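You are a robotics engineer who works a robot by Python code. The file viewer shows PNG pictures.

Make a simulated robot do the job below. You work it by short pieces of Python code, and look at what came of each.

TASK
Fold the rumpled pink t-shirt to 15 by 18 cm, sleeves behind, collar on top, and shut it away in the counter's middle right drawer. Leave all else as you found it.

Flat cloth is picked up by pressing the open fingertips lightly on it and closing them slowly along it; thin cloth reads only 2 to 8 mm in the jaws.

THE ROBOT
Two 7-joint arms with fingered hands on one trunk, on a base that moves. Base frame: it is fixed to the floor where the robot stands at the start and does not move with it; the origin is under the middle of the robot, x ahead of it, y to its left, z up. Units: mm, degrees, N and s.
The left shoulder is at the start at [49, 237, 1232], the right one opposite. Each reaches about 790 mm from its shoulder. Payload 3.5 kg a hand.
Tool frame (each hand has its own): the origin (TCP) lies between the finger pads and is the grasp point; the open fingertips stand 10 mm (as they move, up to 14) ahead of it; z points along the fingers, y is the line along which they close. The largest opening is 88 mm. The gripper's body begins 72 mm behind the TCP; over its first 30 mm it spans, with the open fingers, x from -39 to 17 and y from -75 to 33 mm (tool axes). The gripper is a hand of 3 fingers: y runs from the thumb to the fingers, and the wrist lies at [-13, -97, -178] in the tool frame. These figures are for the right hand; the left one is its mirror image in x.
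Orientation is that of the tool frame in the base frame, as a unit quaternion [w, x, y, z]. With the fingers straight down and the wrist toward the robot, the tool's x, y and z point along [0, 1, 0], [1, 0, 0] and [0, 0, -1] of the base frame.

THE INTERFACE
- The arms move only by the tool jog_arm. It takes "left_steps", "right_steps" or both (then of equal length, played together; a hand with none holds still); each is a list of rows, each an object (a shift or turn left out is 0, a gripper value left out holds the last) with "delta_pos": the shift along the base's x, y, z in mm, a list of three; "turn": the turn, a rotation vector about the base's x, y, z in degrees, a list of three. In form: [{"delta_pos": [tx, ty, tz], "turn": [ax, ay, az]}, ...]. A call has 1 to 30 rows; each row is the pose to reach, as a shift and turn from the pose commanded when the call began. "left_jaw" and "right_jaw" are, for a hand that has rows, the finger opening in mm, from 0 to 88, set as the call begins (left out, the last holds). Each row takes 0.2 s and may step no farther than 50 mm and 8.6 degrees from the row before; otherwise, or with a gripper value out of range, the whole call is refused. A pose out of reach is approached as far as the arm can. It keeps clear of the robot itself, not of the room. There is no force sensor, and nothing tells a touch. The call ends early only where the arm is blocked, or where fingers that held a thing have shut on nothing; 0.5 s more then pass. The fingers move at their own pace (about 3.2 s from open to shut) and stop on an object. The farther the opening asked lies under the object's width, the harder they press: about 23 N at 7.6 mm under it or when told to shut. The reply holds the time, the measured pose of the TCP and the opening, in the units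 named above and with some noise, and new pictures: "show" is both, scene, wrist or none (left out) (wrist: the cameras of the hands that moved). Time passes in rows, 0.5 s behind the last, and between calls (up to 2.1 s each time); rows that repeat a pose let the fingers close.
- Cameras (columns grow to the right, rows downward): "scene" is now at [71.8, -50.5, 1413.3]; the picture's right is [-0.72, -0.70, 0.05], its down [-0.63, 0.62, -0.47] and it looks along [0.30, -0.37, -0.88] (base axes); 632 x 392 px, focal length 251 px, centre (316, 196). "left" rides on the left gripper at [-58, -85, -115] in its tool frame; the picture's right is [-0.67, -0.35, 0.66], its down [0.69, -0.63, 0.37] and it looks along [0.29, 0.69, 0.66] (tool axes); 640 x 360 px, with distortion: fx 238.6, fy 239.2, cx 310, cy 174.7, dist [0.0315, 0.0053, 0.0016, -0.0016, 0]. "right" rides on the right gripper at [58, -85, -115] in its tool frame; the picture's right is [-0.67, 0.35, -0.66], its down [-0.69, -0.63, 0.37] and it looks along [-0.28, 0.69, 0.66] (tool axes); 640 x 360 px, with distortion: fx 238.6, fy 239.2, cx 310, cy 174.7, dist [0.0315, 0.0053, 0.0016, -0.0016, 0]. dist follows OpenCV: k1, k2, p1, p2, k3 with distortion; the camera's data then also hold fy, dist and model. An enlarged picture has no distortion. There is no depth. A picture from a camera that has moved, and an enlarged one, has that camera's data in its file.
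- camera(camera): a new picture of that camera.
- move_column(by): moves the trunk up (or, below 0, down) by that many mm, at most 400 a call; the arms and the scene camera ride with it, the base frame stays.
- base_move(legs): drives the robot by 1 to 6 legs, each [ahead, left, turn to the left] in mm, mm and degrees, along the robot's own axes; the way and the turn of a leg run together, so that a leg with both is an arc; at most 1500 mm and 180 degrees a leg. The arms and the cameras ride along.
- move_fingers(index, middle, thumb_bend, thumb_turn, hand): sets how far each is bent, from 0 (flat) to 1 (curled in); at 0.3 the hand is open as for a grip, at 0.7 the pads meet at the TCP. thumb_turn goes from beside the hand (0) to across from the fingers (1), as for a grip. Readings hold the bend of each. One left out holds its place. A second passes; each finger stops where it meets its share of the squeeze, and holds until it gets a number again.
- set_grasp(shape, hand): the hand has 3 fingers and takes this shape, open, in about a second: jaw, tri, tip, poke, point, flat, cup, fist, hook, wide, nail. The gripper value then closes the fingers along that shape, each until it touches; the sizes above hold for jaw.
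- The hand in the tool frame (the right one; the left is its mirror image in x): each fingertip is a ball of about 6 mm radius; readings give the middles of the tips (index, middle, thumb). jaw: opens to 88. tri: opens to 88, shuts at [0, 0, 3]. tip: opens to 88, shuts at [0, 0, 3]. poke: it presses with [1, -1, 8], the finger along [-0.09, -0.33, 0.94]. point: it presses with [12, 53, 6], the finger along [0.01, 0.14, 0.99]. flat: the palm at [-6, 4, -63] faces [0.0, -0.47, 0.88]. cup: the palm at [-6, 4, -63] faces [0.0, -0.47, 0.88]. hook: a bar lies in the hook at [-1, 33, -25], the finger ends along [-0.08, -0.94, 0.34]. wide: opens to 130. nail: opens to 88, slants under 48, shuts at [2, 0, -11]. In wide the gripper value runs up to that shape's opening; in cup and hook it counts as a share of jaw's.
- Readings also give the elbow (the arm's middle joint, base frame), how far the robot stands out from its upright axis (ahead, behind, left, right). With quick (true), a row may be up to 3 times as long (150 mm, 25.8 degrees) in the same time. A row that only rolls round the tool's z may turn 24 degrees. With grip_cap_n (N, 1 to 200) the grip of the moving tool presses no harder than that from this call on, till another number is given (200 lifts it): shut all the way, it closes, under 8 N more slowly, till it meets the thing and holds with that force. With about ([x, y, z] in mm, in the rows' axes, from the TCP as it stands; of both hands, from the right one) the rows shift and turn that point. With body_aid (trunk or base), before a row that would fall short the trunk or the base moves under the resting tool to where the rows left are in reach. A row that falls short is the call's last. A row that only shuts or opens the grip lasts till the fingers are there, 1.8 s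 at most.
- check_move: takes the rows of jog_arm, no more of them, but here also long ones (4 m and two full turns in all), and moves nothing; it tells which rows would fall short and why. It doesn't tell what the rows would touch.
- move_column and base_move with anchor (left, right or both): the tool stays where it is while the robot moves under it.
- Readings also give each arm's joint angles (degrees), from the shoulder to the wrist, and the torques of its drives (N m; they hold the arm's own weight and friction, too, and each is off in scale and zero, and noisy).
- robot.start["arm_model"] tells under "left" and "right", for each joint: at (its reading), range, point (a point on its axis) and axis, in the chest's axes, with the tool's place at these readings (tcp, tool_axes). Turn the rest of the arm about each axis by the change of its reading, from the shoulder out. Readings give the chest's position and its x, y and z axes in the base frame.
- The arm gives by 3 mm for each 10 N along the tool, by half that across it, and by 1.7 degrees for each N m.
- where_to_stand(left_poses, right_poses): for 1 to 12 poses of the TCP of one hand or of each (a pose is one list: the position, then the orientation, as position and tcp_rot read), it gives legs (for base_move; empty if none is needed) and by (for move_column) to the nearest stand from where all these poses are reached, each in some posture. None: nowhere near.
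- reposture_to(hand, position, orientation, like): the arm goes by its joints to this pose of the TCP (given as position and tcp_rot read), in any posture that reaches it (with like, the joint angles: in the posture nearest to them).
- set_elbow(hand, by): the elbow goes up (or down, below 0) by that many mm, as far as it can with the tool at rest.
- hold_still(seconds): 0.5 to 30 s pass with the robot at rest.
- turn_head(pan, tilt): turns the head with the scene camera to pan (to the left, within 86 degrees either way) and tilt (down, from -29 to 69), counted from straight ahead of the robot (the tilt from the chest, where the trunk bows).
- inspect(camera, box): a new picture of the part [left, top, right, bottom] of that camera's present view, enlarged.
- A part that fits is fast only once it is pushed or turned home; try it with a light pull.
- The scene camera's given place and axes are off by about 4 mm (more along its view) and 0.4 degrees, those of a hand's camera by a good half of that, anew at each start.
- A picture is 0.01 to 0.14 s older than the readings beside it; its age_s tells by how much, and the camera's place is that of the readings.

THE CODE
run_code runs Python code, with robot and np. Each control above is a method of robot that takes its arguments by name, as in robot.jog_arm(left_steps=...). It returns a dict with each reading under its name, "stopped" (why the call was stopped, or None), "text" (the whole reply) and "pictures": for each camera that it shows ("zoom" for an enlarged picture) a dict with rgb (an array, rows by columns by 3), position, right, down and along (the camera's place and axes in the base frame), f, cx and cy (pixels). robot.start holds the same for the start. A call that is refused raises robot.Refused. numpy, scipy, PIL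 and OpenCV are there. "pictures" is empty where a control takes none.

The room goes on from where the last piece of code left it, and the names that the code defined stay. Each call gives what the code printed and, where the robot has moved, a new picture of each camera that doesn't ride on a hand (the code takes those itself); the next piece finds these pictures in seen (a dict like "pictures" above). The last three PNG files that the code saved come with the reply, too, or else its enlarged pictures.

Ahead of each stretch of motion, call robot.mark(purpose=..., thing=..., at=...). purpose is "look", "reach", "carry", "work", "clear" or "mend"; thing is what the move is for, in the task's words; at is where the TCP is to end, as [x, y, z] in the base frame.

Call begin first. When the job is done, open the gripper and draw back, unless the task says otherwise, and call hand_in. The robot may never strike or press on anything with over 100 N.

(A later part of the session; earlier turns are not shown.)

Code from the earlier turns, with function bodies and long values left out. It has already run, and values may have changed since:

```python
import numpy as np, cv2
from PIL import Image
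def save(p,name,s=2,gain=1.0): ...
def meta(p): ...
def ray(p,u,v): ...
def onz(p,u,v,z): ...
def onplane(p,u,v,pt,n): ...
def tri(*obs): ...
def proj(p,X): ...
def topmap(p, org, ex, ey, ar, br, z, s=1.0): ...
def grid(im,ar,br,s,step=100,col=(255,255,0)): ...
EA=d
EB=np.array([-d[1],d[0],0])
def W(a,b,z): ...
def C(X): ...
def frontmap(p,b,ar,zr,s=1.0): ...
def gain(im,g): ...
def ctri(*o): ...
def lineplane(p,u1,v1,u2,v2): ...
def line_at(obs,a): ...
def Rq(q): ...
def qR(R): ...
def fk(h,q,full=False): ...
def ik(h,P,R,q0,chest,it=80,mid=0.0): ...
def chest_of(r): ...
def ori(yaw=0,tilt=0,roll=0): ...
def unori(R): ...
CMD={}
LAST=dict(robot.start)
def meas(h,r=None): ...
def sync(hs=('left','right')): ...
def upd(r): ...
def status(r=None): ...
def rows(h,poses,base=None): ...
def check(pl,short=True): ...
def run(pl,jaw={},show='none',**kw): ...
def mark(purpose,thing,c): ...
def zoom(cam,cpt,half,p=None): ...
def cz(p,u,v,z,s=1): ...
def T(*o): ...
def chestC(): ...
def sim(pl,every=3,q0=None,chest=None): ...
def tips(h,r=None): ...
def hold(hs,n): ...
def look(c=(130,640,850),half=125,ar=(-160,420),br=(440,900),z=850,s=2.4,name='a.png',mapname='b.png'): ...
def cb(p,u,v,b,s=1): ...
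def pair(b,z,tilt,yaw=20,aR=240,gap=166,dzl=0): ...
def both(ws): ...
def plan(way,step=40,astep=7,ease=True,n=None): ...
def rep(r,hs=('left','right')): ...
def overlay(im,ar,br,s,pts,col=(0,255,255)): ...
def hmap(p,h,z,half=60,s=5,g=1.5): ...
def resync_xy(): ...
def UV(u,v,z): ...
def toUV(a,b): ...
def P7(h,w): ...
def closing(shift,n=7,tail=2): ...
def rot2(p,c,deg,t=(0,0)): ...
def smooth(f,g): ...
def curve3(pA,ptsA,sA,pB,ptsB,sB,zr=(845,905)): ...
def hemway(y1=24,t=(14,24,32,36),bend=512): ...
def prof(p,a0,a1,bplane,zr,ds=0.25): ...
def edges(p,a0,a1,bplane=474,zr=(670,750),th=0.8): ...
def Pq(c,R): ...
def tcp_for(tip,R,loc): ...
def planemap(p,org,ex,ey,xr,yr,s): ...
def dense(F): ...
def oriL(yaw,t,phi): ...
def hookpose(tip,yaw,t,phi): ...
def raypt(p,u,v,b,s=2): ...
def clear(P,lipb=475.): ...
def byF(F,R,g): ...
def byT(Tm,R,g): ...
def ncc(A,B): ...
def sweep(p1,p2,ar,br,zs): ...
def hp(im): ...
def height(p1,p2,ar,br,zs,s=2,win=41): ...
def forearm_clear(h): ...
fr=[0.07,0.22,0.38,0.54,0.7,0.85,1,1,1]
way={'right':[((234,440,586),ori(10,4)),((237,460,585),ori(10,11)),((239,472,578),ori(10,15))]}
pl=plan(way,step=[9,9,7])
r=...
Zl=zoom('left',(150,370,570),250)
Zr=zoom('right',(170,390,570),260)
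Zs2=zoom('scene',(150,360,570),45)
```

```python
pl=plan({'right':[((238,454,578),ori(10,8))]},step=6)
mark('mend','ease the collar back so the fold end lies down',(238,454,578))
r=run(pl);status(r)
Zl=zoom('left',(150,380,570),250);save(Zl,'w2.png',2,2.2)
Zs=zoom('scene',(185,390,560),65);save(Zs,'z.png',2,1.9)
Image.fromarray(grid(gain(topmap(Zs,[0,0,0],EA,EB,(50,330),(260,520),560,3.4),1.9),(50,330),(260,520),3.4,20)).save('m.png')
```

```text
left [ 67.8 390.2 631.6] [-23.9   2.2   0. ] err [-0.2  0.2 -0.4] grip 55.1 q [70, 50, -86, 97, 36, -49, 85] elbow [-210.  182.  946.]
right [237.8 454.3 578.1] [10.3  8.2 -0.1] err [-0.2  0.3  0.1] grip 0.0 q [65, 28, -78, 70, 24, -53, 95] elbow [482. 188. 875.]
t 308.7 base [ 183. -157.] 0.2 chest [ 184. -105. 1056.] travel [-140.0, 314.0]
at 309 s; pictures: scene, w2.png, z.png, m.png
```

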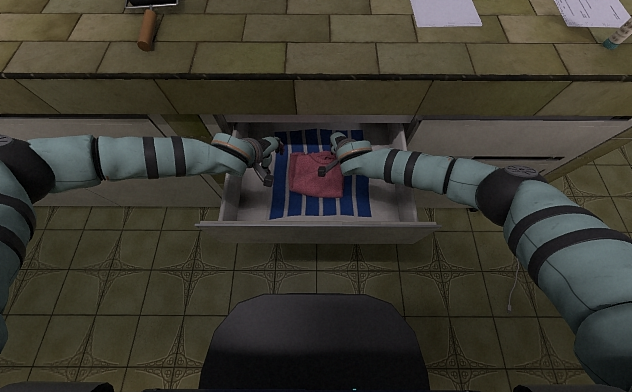

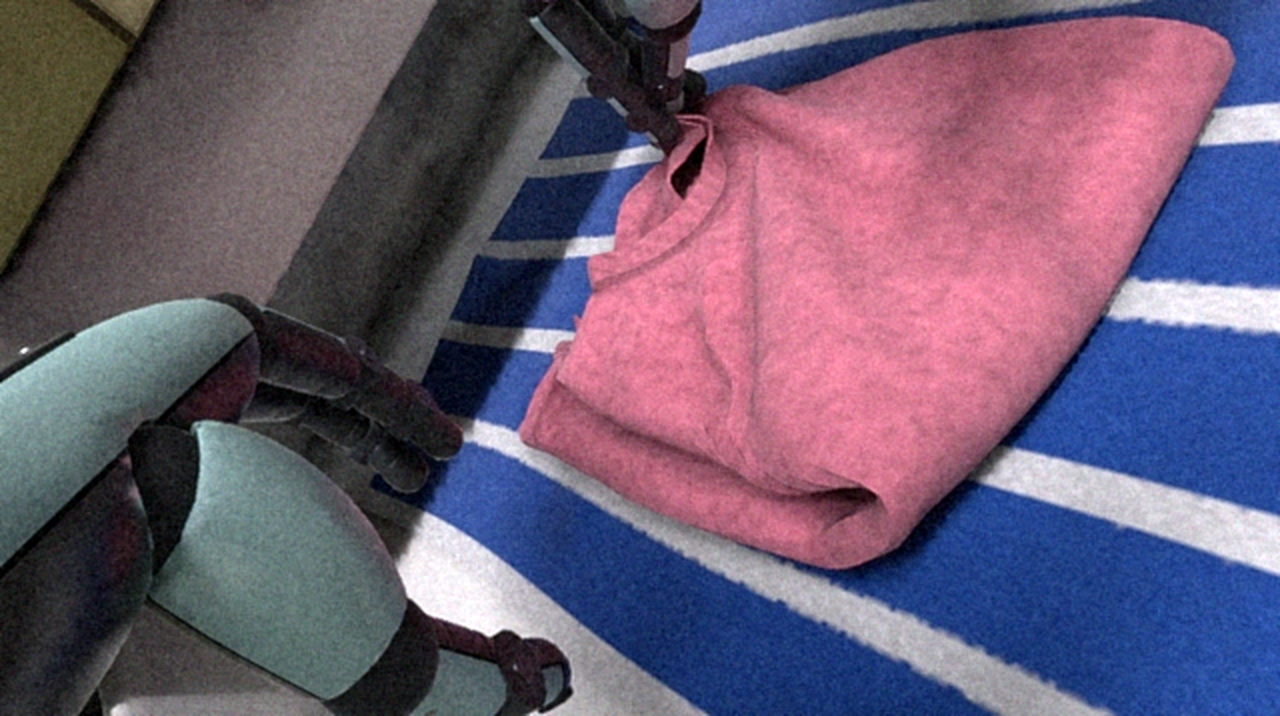

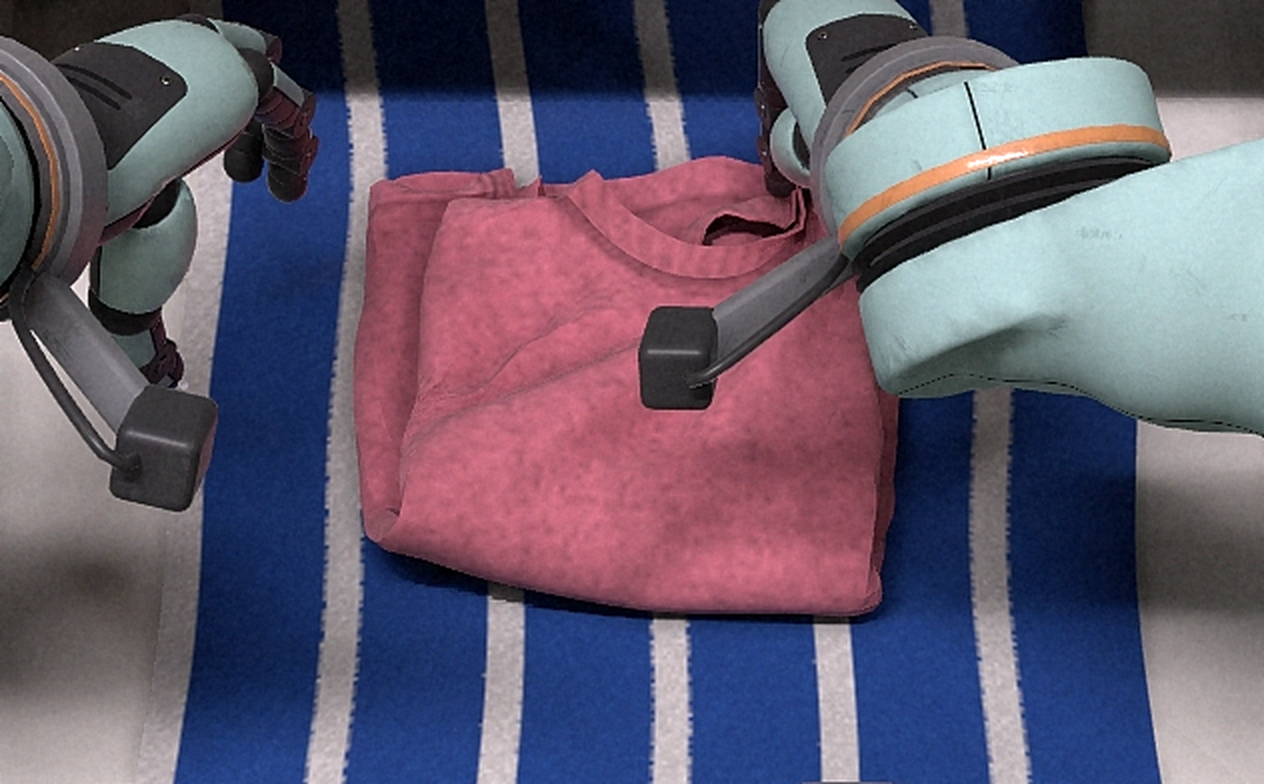

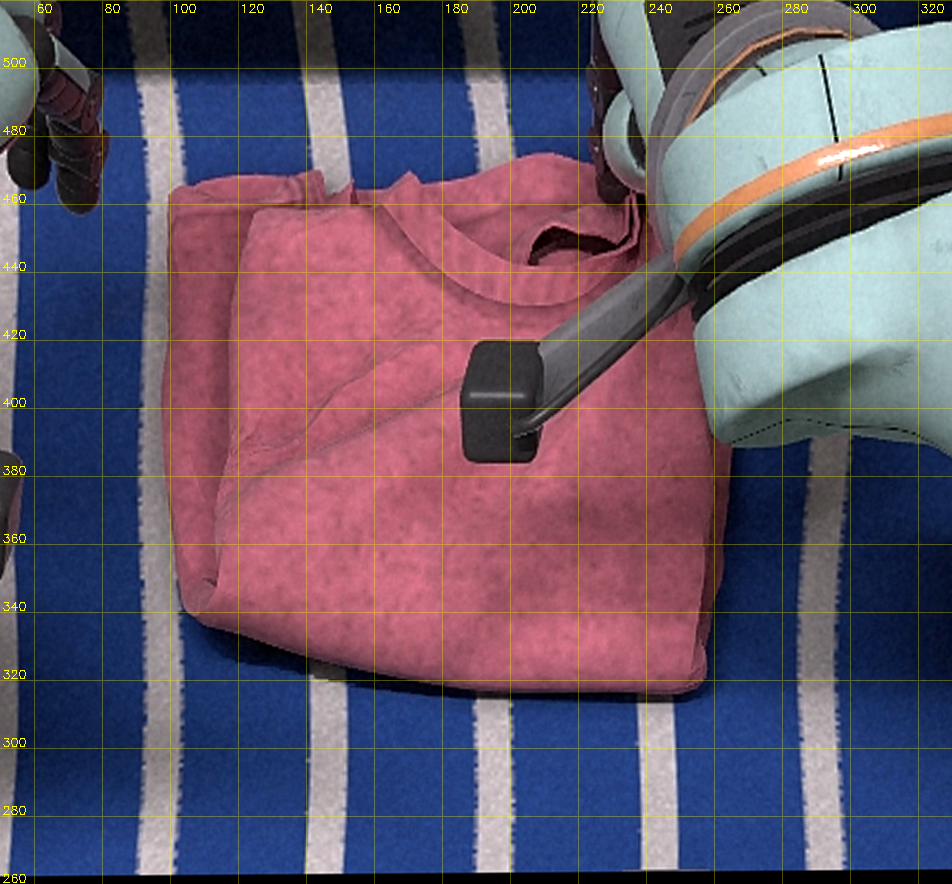

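```python
Zl3=zoom('left',(150,365,575),170);save(Zl3,'w2.png',2,2.2)
Zl4=zoom('left',(112,360,570),70);save(Zl4,'w.png',2,2.6)
Zs3=zoom('scene',(180,380,570),53)
ar,br=(100,260),(315,465)
Hh,Sc=height(Zl3,Zs3,ar,br,np.arange(545,615,1.),win=45)
print('    ',list(range(112,260,15)))
for b in range(450,320,-10):
    print(b,[int(Hh[(br[1]-b)*2,(a-ar[0])*2]) if Sc[(br[1]-b)*2,(a-ar[0])*2]>0.35 else 0 for a in range(112,260,15)])
```

```text
[112, 127, 142, 157, 172, 187, 202, 217, 232, 247]
450 [567, 610, 0, 579, 610, 606, 570, 575, 576, 586]
440 [562, 566, 572, 579, 574, 573, 570, 575, 0, 585]
430 [563, 565, 575, 575, 573, 572, 572, 575, 560, 593]
420 [563, 565, 573, 572, 572, 571, 570, 578, 0, 0]
410 [562, 563, 569, 571, 572, 568, 0, 571, 0, 0]
400 [563, 564, 572, 573, 574, 0, 0, 555, 0, 547]
390 [564, 567, 575, 576, 586, 0, 0, 0, 0, 0]
380 [567, 569, 585, 588, 586, 0, 0, 552, 581, 0]
370 [568, 0, 589, 589, 587, 576, 0, 555, 552, 0]
360 [614, 587, 592, 591, 582, 578, 581, 557, 0, 0]
350 [614, 587, 593, 592, 582, 582, 582, 0, 567, 0]
340 [614, 594, 593, 588, 583, 582, 581, 561, 0, 0]
330 [592, 594, 576, 565, 562, 553, 575, 558, 548, 0]
at 309 s; pictures: w2.png, w.png
```

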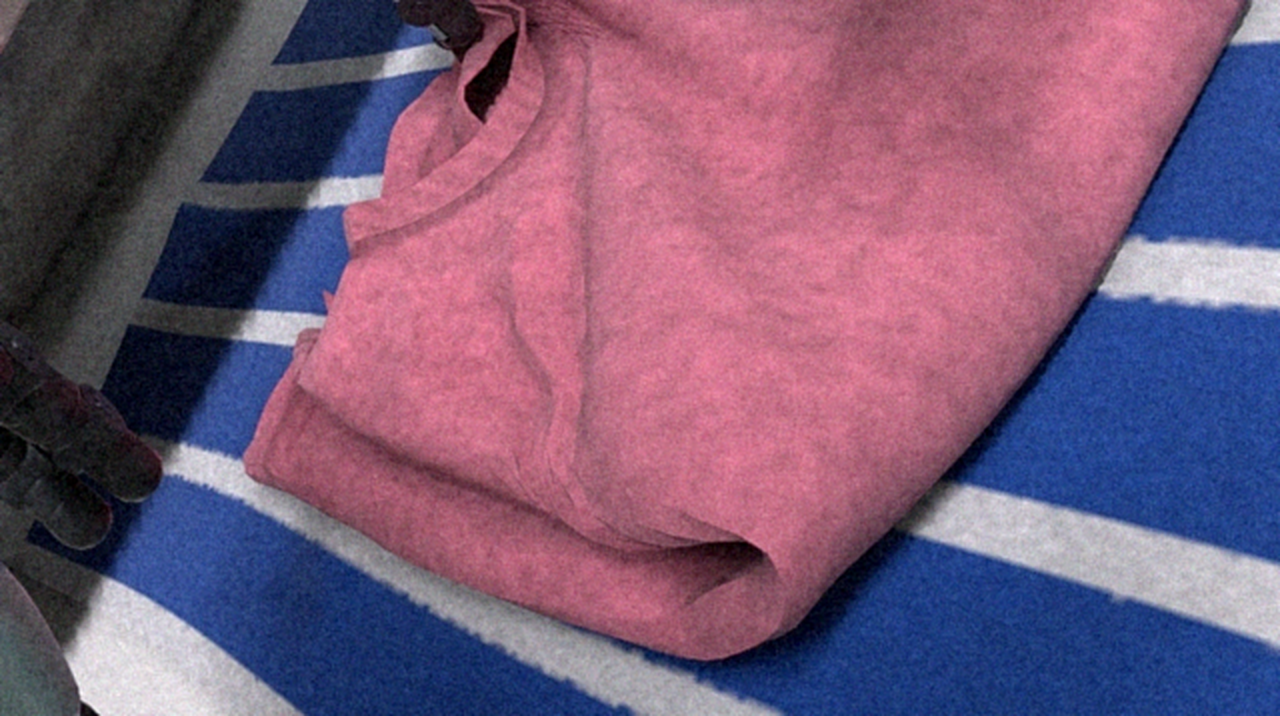

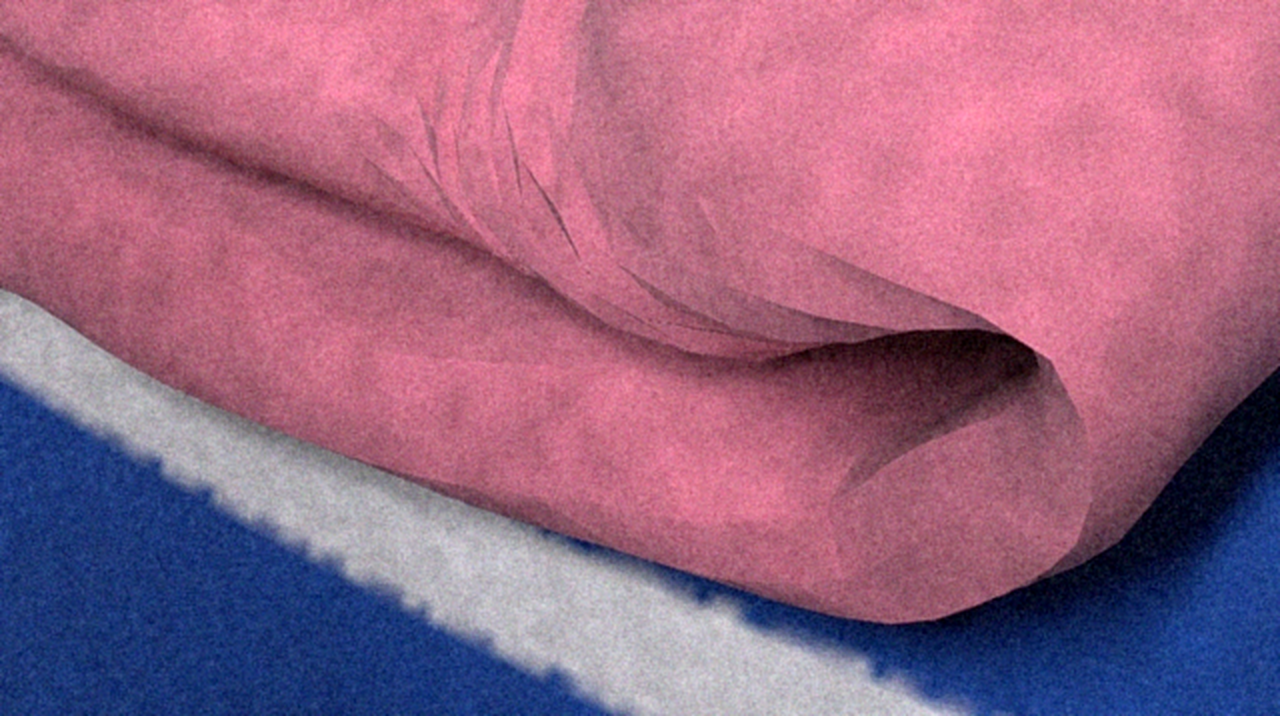

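```python
Zl5=zoom('left',(145,458,568),55);save(Zl5,'w2.png',2,2.4)
Zr5=zoom('right',(150,455,568),70);save(Zr5,'w.png',2,1.9)
Zs5=zoom('scene',(150,455,568),30);save(Zs5,'z.png',2,2.0)
```

```text
at 309 s; pictures: w2.png, w.png, z.png
```

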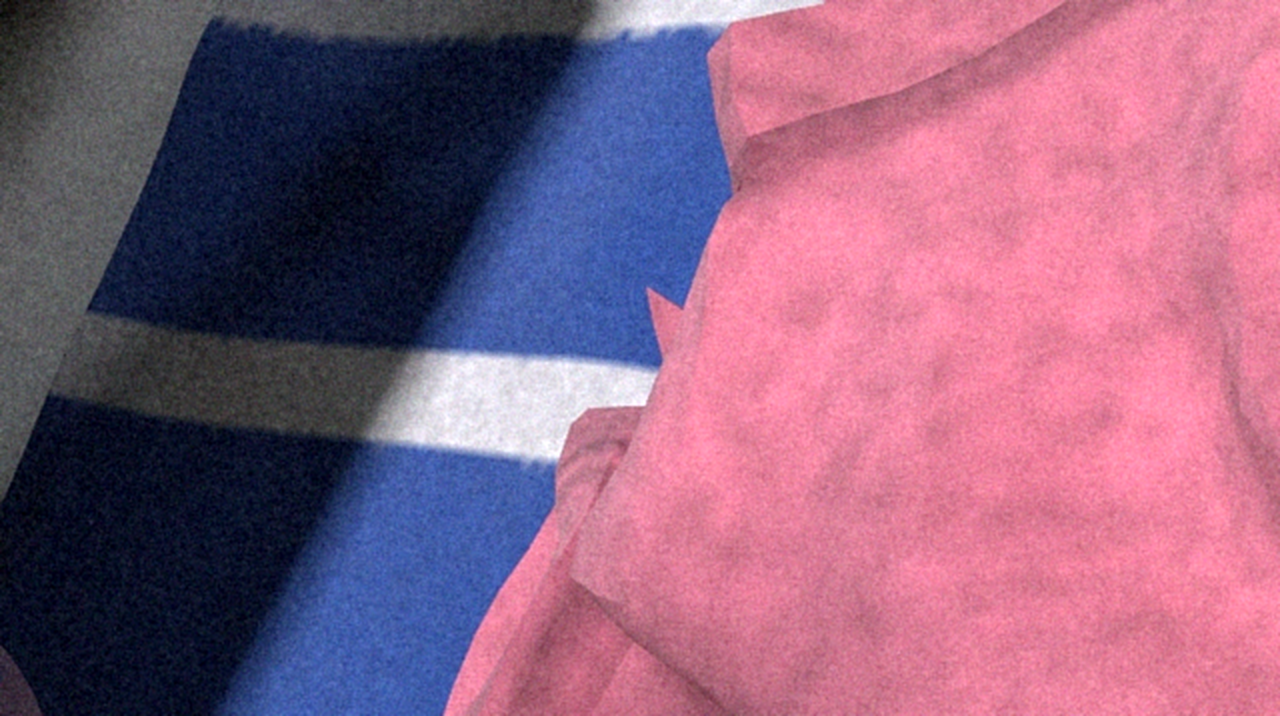

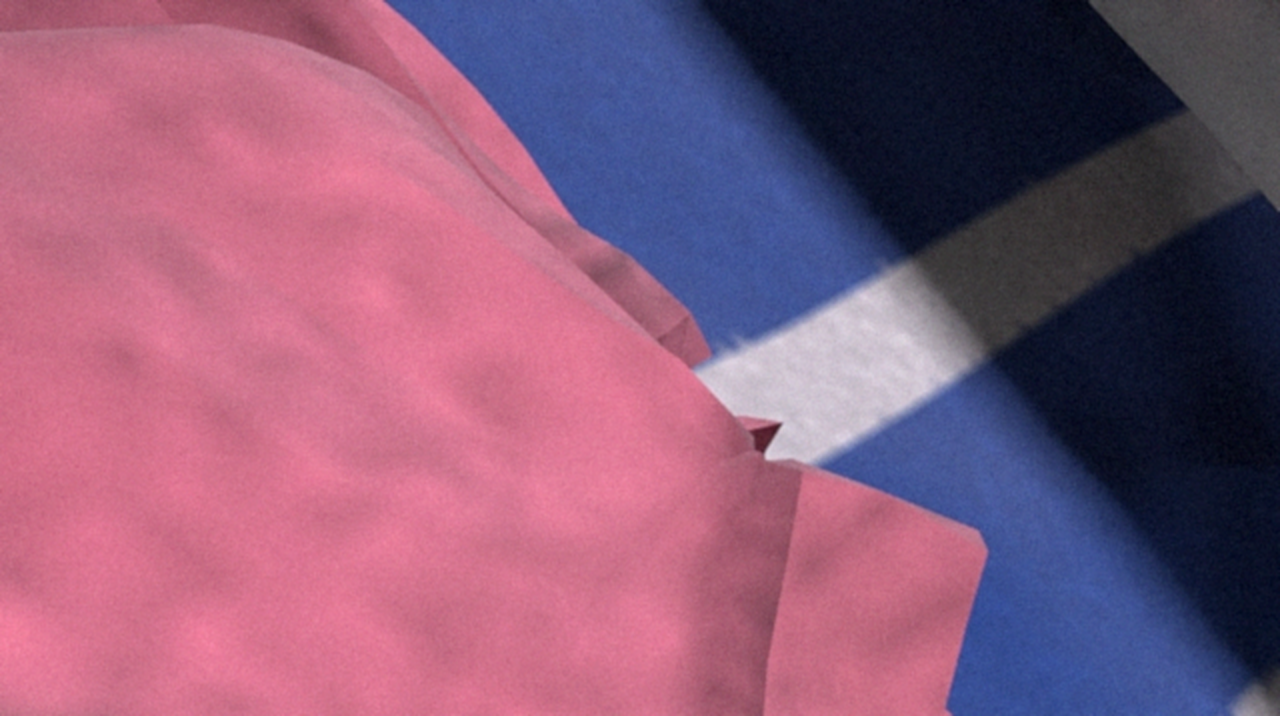

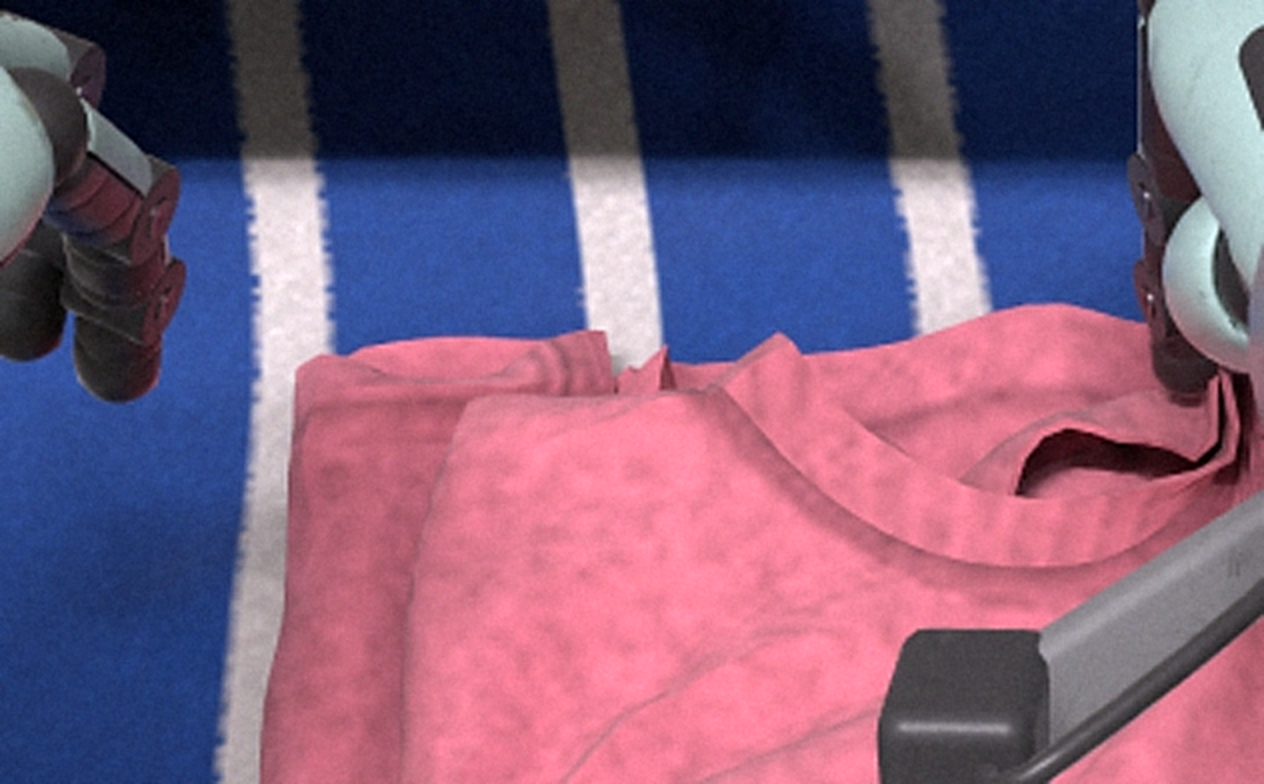

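```python
pts={'necktipL':[(Zs5,779,333,2),(Zl5,712,48,2),(Zr5,983,540,2)],'neckbaseL':[(Zs5,720,388,2),(Zl5,738,170,2),(Zr5,800,468,2)],
'spike':[(Zs5,665,345,2),(Zl5,648,288,2),(Zr5,783,424,2)],'flapend':[(Zs5,603,331,2),(Zl5,585,410,2),(Zr5,710,355,2)],
'shcorner':[(Zs5,468,402,2),(Zl5,572,575,2)]}
for k,v in pts.items(): print(k,T(*v))
```

```text
necktipL (array([171.4, 460.7, 575.9]), [1.4, 0.8, 1.2])
neckbaseL (array([162.1, 453.4, 573.4]), [1.7, 1.0, 1.2])
spike (array([154.1, 468. , 561.4]), [1.4, 0.9, 1.1])
flapend (array([144. , 476. , 552.7]), [1.5, 1.2, 0.8])
shcorner (array([125. , 454.2, 566.3]), [0.9, 0.9])
at 309 s; pictures: none, as the robot has not moved
```

```python
pR=CMD['right'][0]
way={'left':[((115,425,618),ori(-23,-3)),((150,453,596),ori(-22,-10)),((152,453,572),ori(-22,-10))],
     'right':[(pR,ori(20,9)),(pR,ori(28,10)),(pR,ori(28,10))]}
pl=plan(way,step=[24,18,9])
mark('mend','pinch the left shoulder of the t-shirt',(152,453,572))
if check(pl):
    r=run(pl,{'left':34});status(r);print(tips('left'),forearm_clear('left'),forearm_clear('right'))
    Zl=zoom('left',(152,452,568),90);save(Zl,'w2.png',2,2.4)
    Zr=zoom('right',(155,455,570),80);save(Zr,'w.png',2,1.9)
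```

```text
9 rows: every row is in reach
left [152.8 453.5 572. ] [-21.8 -10.   -0.1] err [0.8 0.5 0. ] grip 33.4 q [79, 19, -92, 50, 72, -42, 55] elbow [-53. 220. 921.]
right [238.6 454.5 578.3] [28.1  9.9  0.1] err [0.6 0.5 0.3] grip 0.0 q [68, 32, -86, 69, 20, -31, 82] elbow [499. 198. 897.]
t 311.2 base [ 183. -157.] 0.2 chest [ 185. -105. 1056.] travel [-140.0, 314.0]
[[166.  471.9 563.9]
 [153.  477.3 565.1]
 [144.7 431.6 573.8]] (np.float64(180.0), array([-53., 224., 919.]), array([116., 398., 766.])) (np.float64(136.0), array([498., 202., 896.]), array([308., 349., 739.]))
at 311 s; pictures: scene, w2.png, w.png
```

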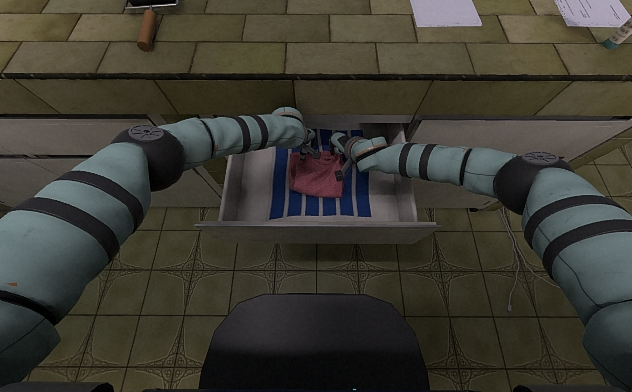

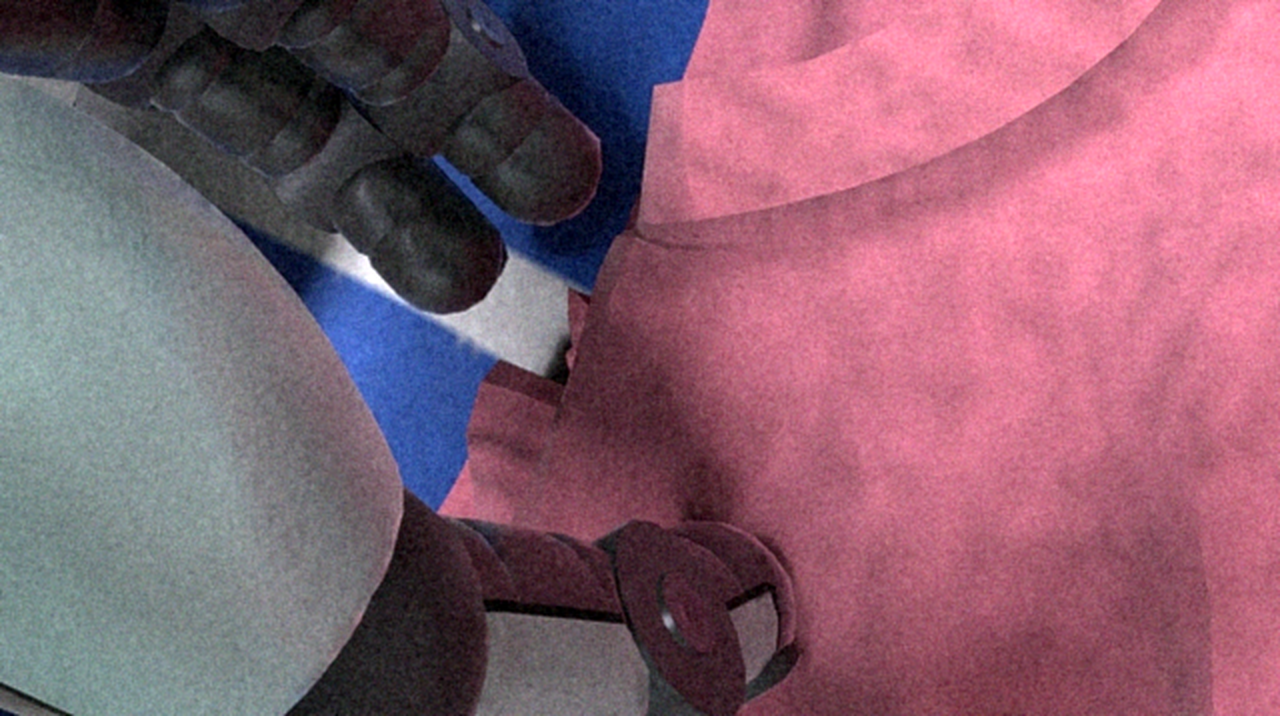

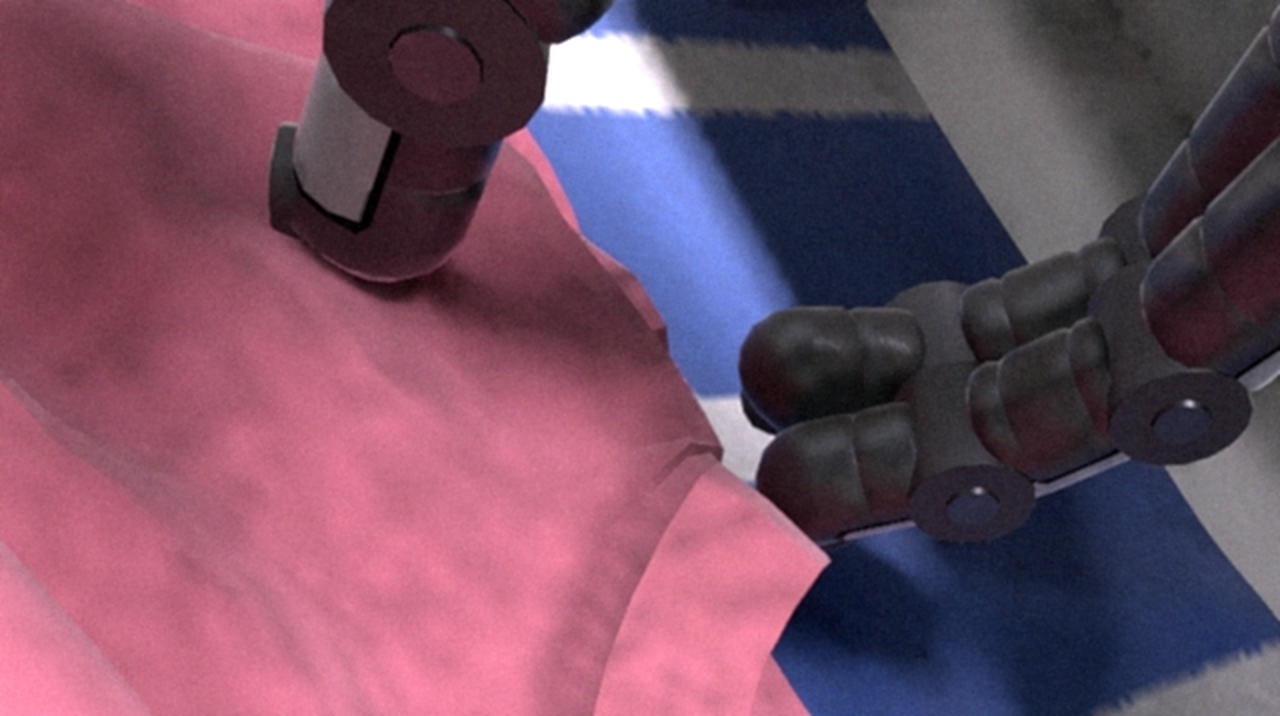

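```python
fr=[0.08,0.25,0.42,0.6,0.77,0.92,1,1,1]
pl={'left':[(np.array([152-3.5*f,453-12*f,572+1.0*min(1,3*f)]),ori(-22,-10)) for f in fr]}
mark('mend','pinch the left shoulder of the t-shirt',(148,441,573))
r=run(pl,{'left':0});status(r);print(LAST['left_fingertips'])
Zl=zoom('left',(150,445,570),90);save(Zl,'w2.png',2,2.4)
Zr=zoom('right',(155,448,570),90);save(Zr,'w.png',2,1.9)
```

```text
left [148.9 441.8 573.7] [-21.8 -10.   -0.1] err [0.4 0.8 0.7] grip 0.0 q [80, 22, -94, 56, 69, -43, 62] elbow [-66. 223. 927.]
right [238.5 454.5 578.3] [28.1  9.9  0.1] err [0.5 0.5 0.3] grip 0.0 q [68, 32, -86, 69, 20, -31, 82] elbow [499. 198. 897.]
t 313.5 base [ 183. -157.] 0.2 chest [ 185. -105. 1056.] travel [-140.0, 314.0]
[[-5.5, -5.2, 0.8], [9.6, -1.7, 2.1], [1.8, 5.2, 0.8]]
at 314 s; pictures: scene, w2.png, w.png
```

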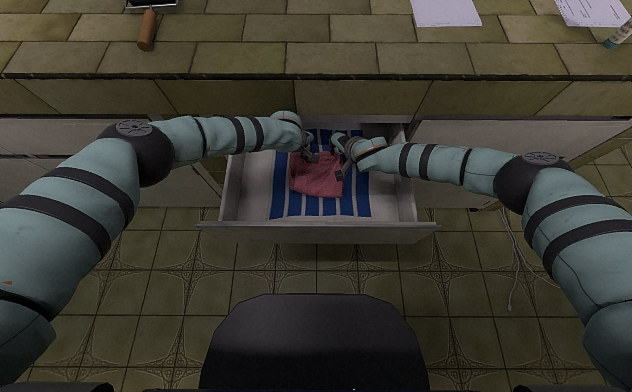

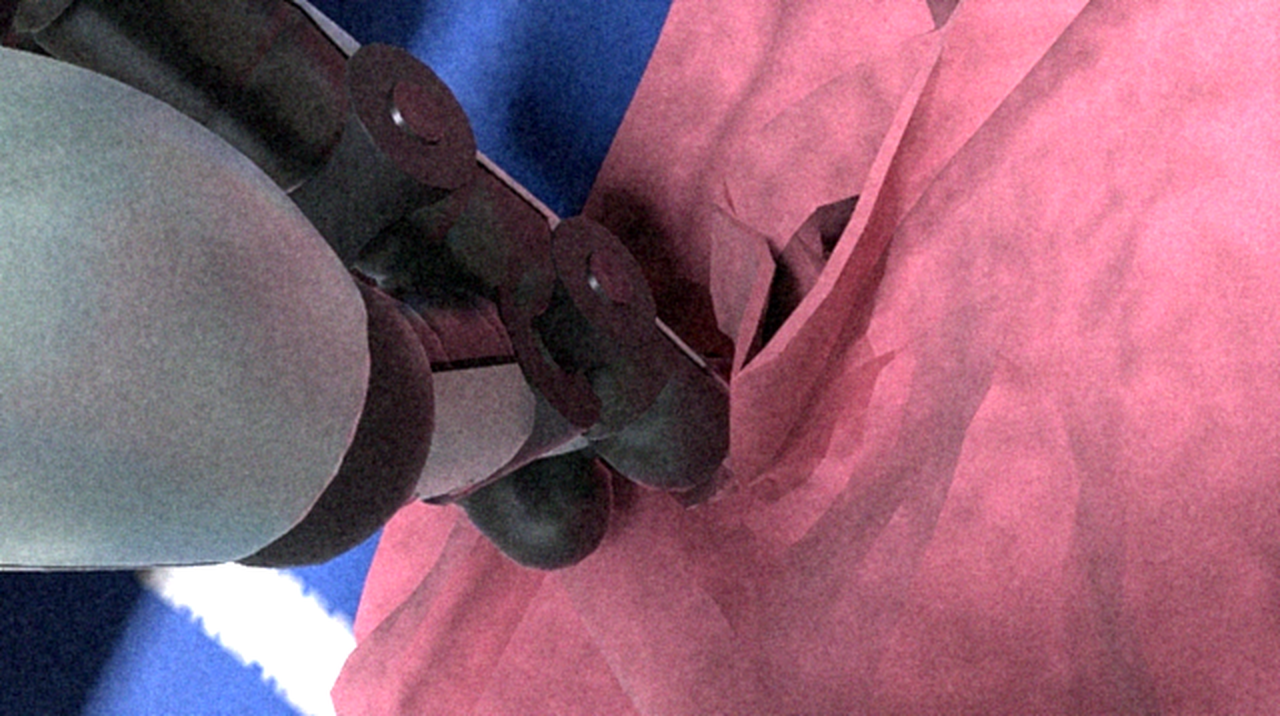

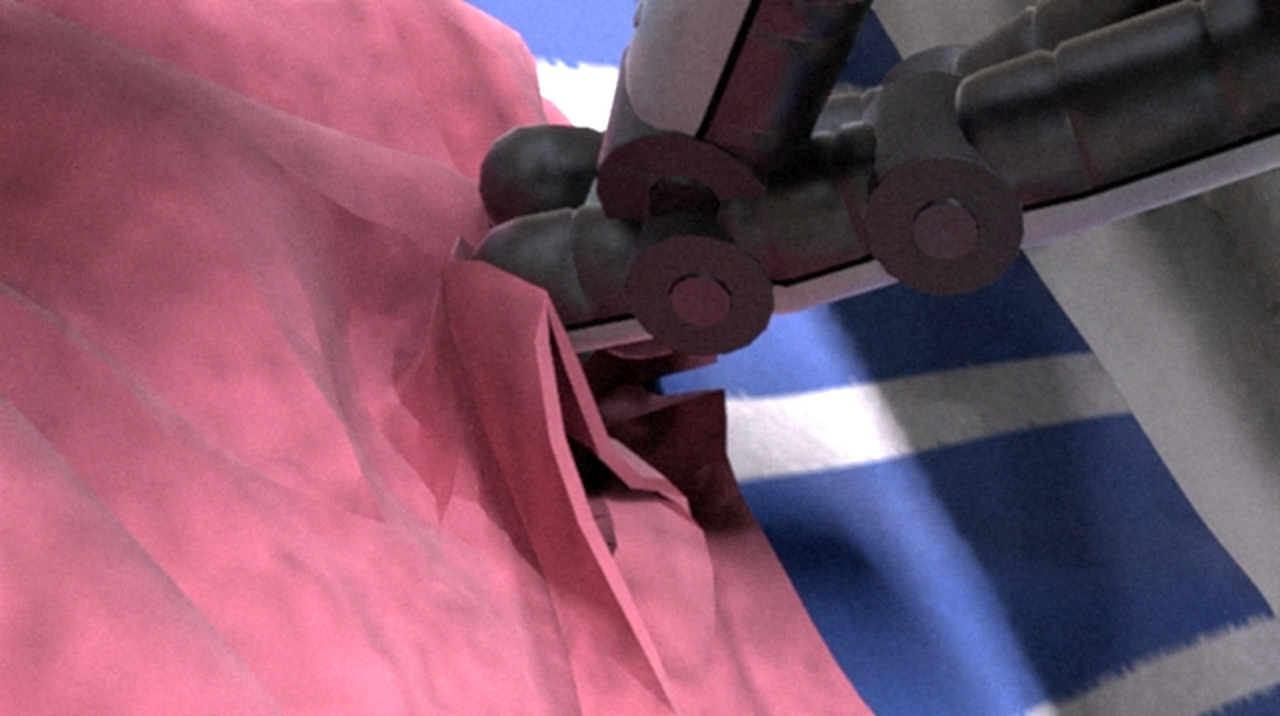

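```python
Zs5=zoom('scene',(160,440,575),40);save(Zs5,'z.png',2,2.0)
print('tip',T((Zr,548,293,2),(Zl,733,378,2)),'base',T((Zr,455,255,2),(Zl,728,475,2)),'back',T((Zr,608,440,2),(Zl,775,258,2)))
print(tips('left'))
```

```text
tip (array([155.9, 431.1, 580. ]), [1.2, 1.2]) base (array([147.2, 430.6, 573.3]), [0.8, 0.8]) back (array([165.3, 436.9, 572.6]), [1.0, 1.0])
[[152.1 434.9 573.8]
 [139.3 443.4 571.9]
 [149.1 447.1 572. ]]
at 314 s; pictures: z.png
```

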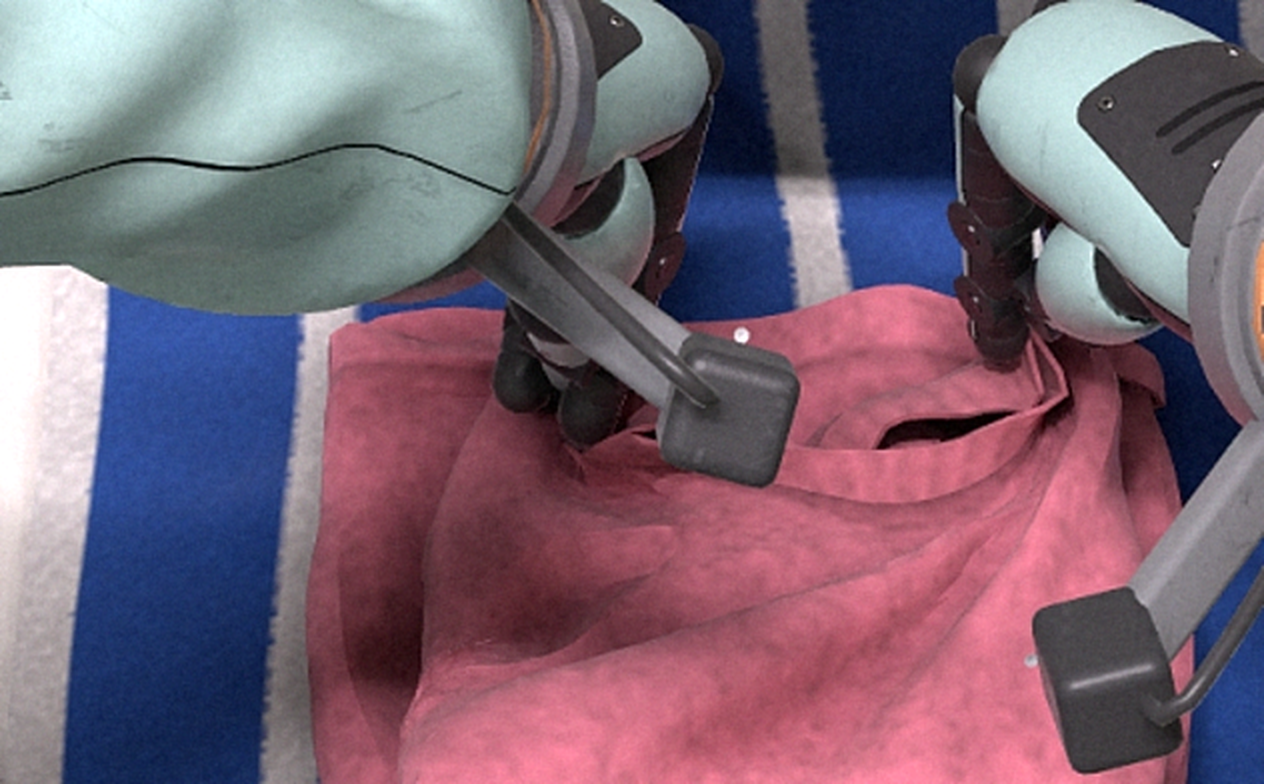

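```python
mark('mend','open the left hand over the left end of the collar',(156,440,594))
pl={'left':[(np.array(p_,float),ori(-20,-6-4*(1-k/6))) for k,p_ in enumerate([(149,442,580),(150,442,589),(152,441,593),(154,440,594),(155,440,594),(156,440,594),(156,440,594)])]}
r=run(pl,{'left':36});status(r);print(tips('left'))
Zl=zoom('left',(158,445,572),80);save(Zl,'w2.png',2,2.4)
Zr=zoom('right',(160,445,575),80);save(Zr,'w.png',2,1.9)
```

```text
left [156.  440.9 594.3] [-19.9  -5.8   0.1] err [-0.   0.9  0.3] grip 35.0 q [80, 25, -93, 65, 58, -46, 75] elbow [-82. 225. 935.]
right [238.5 454.5 578.3] [28.1  9.9  0.1] err [0.5 0.5 0.3] grip 0.0 q [68, 32, -86, 69, 20, -31, 82] elbow [499. 198. 897.]
t 315.3 base [ 183. -157.] 0.2 chest [ 185. -105. 1056.] travel [-140.0, 314.0]
[[168.6 461.9 587.5]
 [156.  466.2 588.7]
 [148.3 418.  593.5]]
at 315 s; pictures: scene, w2.png, w.png
```

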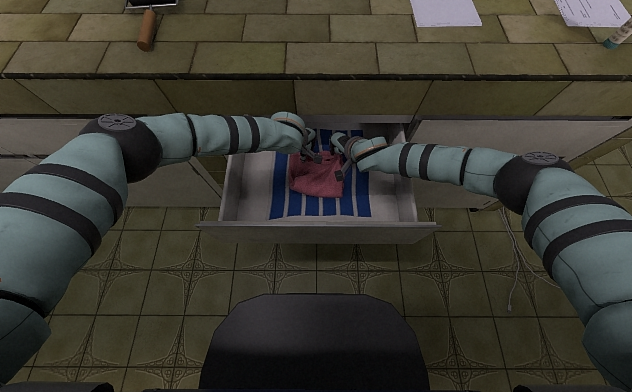

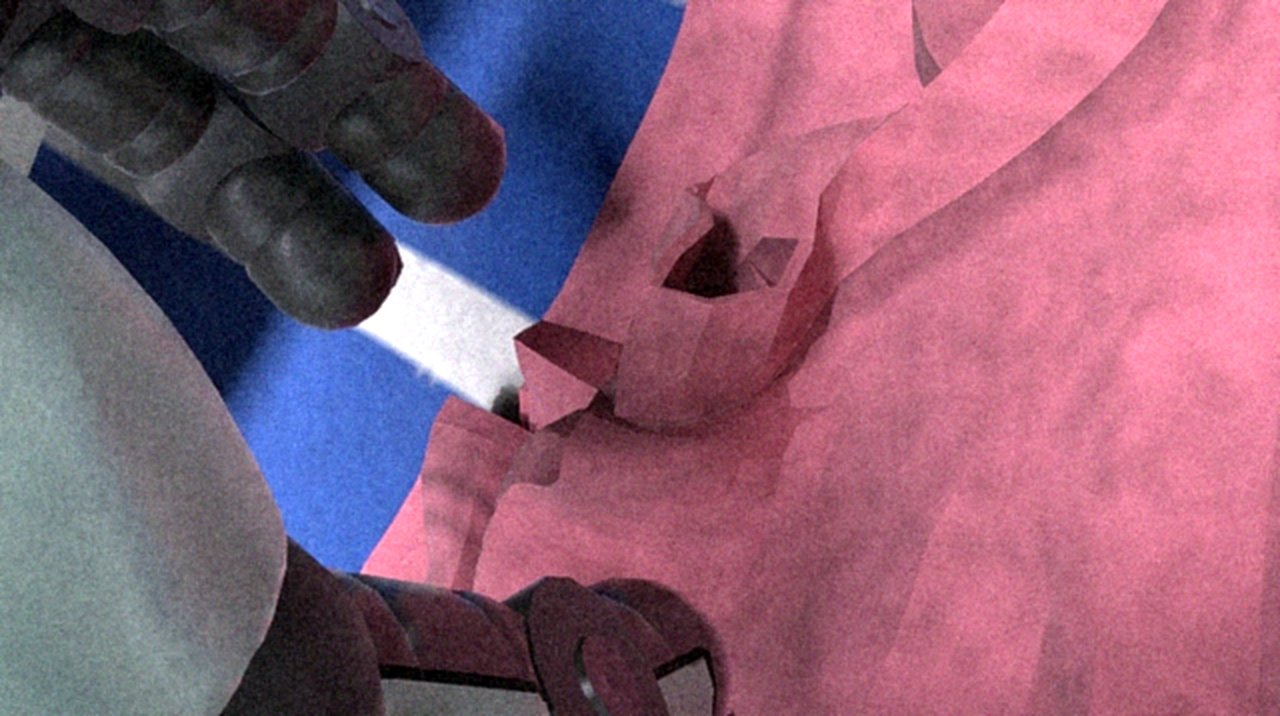

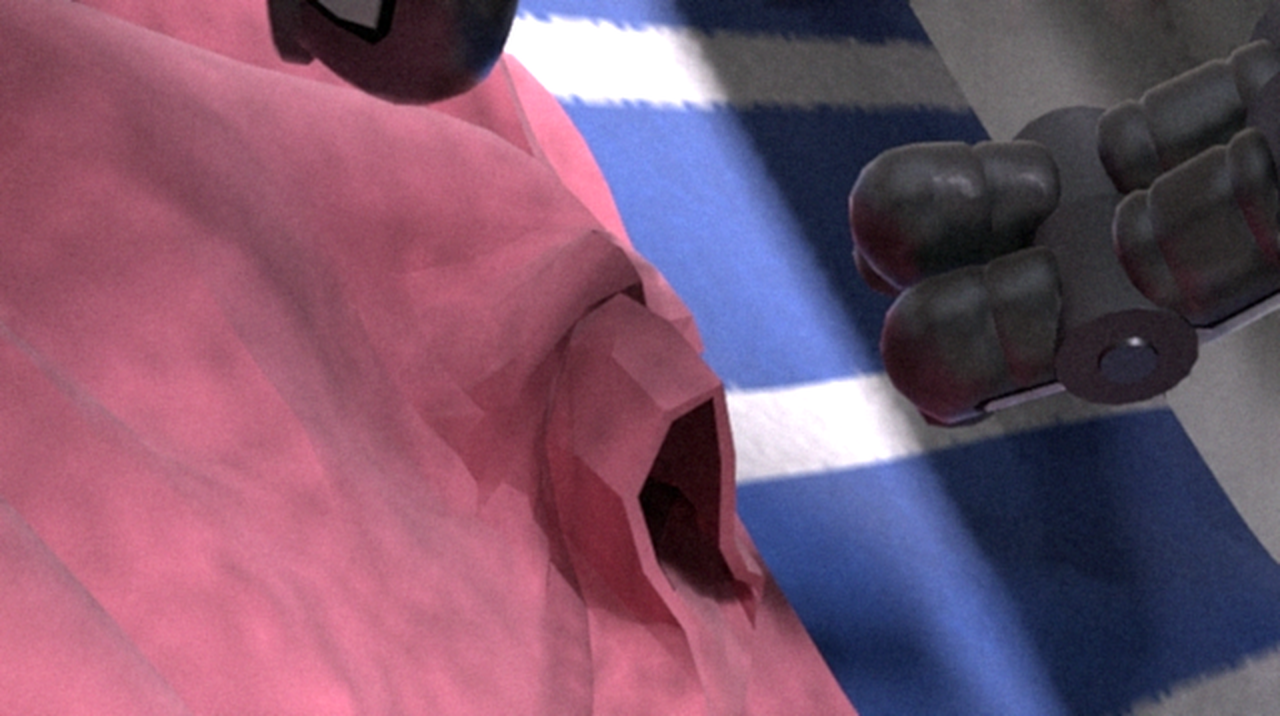

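```python
print('tip',T((Zr,722,385,2),(Zl,660,285,2)),'front1',T((Zr,668,415,2),(Zl,712,297,2)),'front2',T((Zr,638,497,2),(Zl,778,285,2)),'base',T((Zr,618,293,2),(Zl,620,410,2)),'back',T((Zr,760,590,2),(Zl,700,188,2)))
```

```text
tip (array([166.7, 442.7, 582.2]), [1.5, 1.5]) front1 (array([167.9, 439. , 579.5]), [1.1, 1.1]) front2 (array([171.3, 437.7, 573.8]), [1.4, 1.4]) base (array([155. , 442.5, 577.6]), [1.1, 1.1]) back (array([173.9, 457.3, 562.1]), [1.5, 1.5])
at 315 s; pictures: none, as the robot has not moved
```

```python
pl=plan({'left':[((162,441,586),ori(-20,-4)),((163,441,571.5),ori(-20,-3))]},step=[9,7])
mark('mend','pinch the left end of the collar',(163,443,571))
r=run(pl);status(r)
Zr=zoom('right',(163,445,572),80);save(Zr,'w0.png',2,1.9)
fr=[0.08,0.25,0.42,0.6,0.77,0.92,1,1,1]
r=run({'left':[(np.array([163+1*f,441+3*f,571.5-1*f]),ori(-20,-3)) for f in fr]},{'left':0});status(r);print(LAST['left_fingertips'])
Zl=zoom('left',(164,445,572),80);save(Zl,'w2.png',2,2.4)
Zr=zoom('right',(163,445,572),80);save(Zr,'w.png',2,1.9)
```

```text
left [162.6 441.6 571.7] [-19.9  -3.2  -0. ] err [-0.4  0.6  0.2] grip 35.0 q [77, 22, -93, 60, 50, -42, 77] elbow [-72. 217. 916.]
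right [238.5 454.5 578.3] [28.1  9.9  0.1] err [0.5 0.5 0.3] grip 0.0 q [68, 32, -86, 69, 20, -31, 82] elbow [499. 198. 897.]
t 316.6 base [ 183. -157.] 0.2 chest [ 185. -105. 1056.] travel [-140.0, 314.0]
left [164.2 443.9 571.2] [-19.9  -3.2  -0. ] err [ 0.2 -0.1  0.7] grip 0.0 q [77, 22, -93, 59, 51, -42, 76] elbow [-69. 217. 915.]
right [238.5 454.4 578.3] [28.1  9.9  0.1] err [0.5 0.4 0.3] grip 0.0 q [68, 32, -86, 69, 20, -31, 82] elbow [499. 198. 897.]
t 320.2 base [ 183. -157.] 0.2 chest [ 185. -105. 1056.] travel [-140.0, 314.0]
[[-5.5, 2.2, 4.3], [9.4, -0.1, 4.0], [0.5, -6.7, 4.0]]
at 320 s; pictures: scene, w0.png, w2.png, w.png
```

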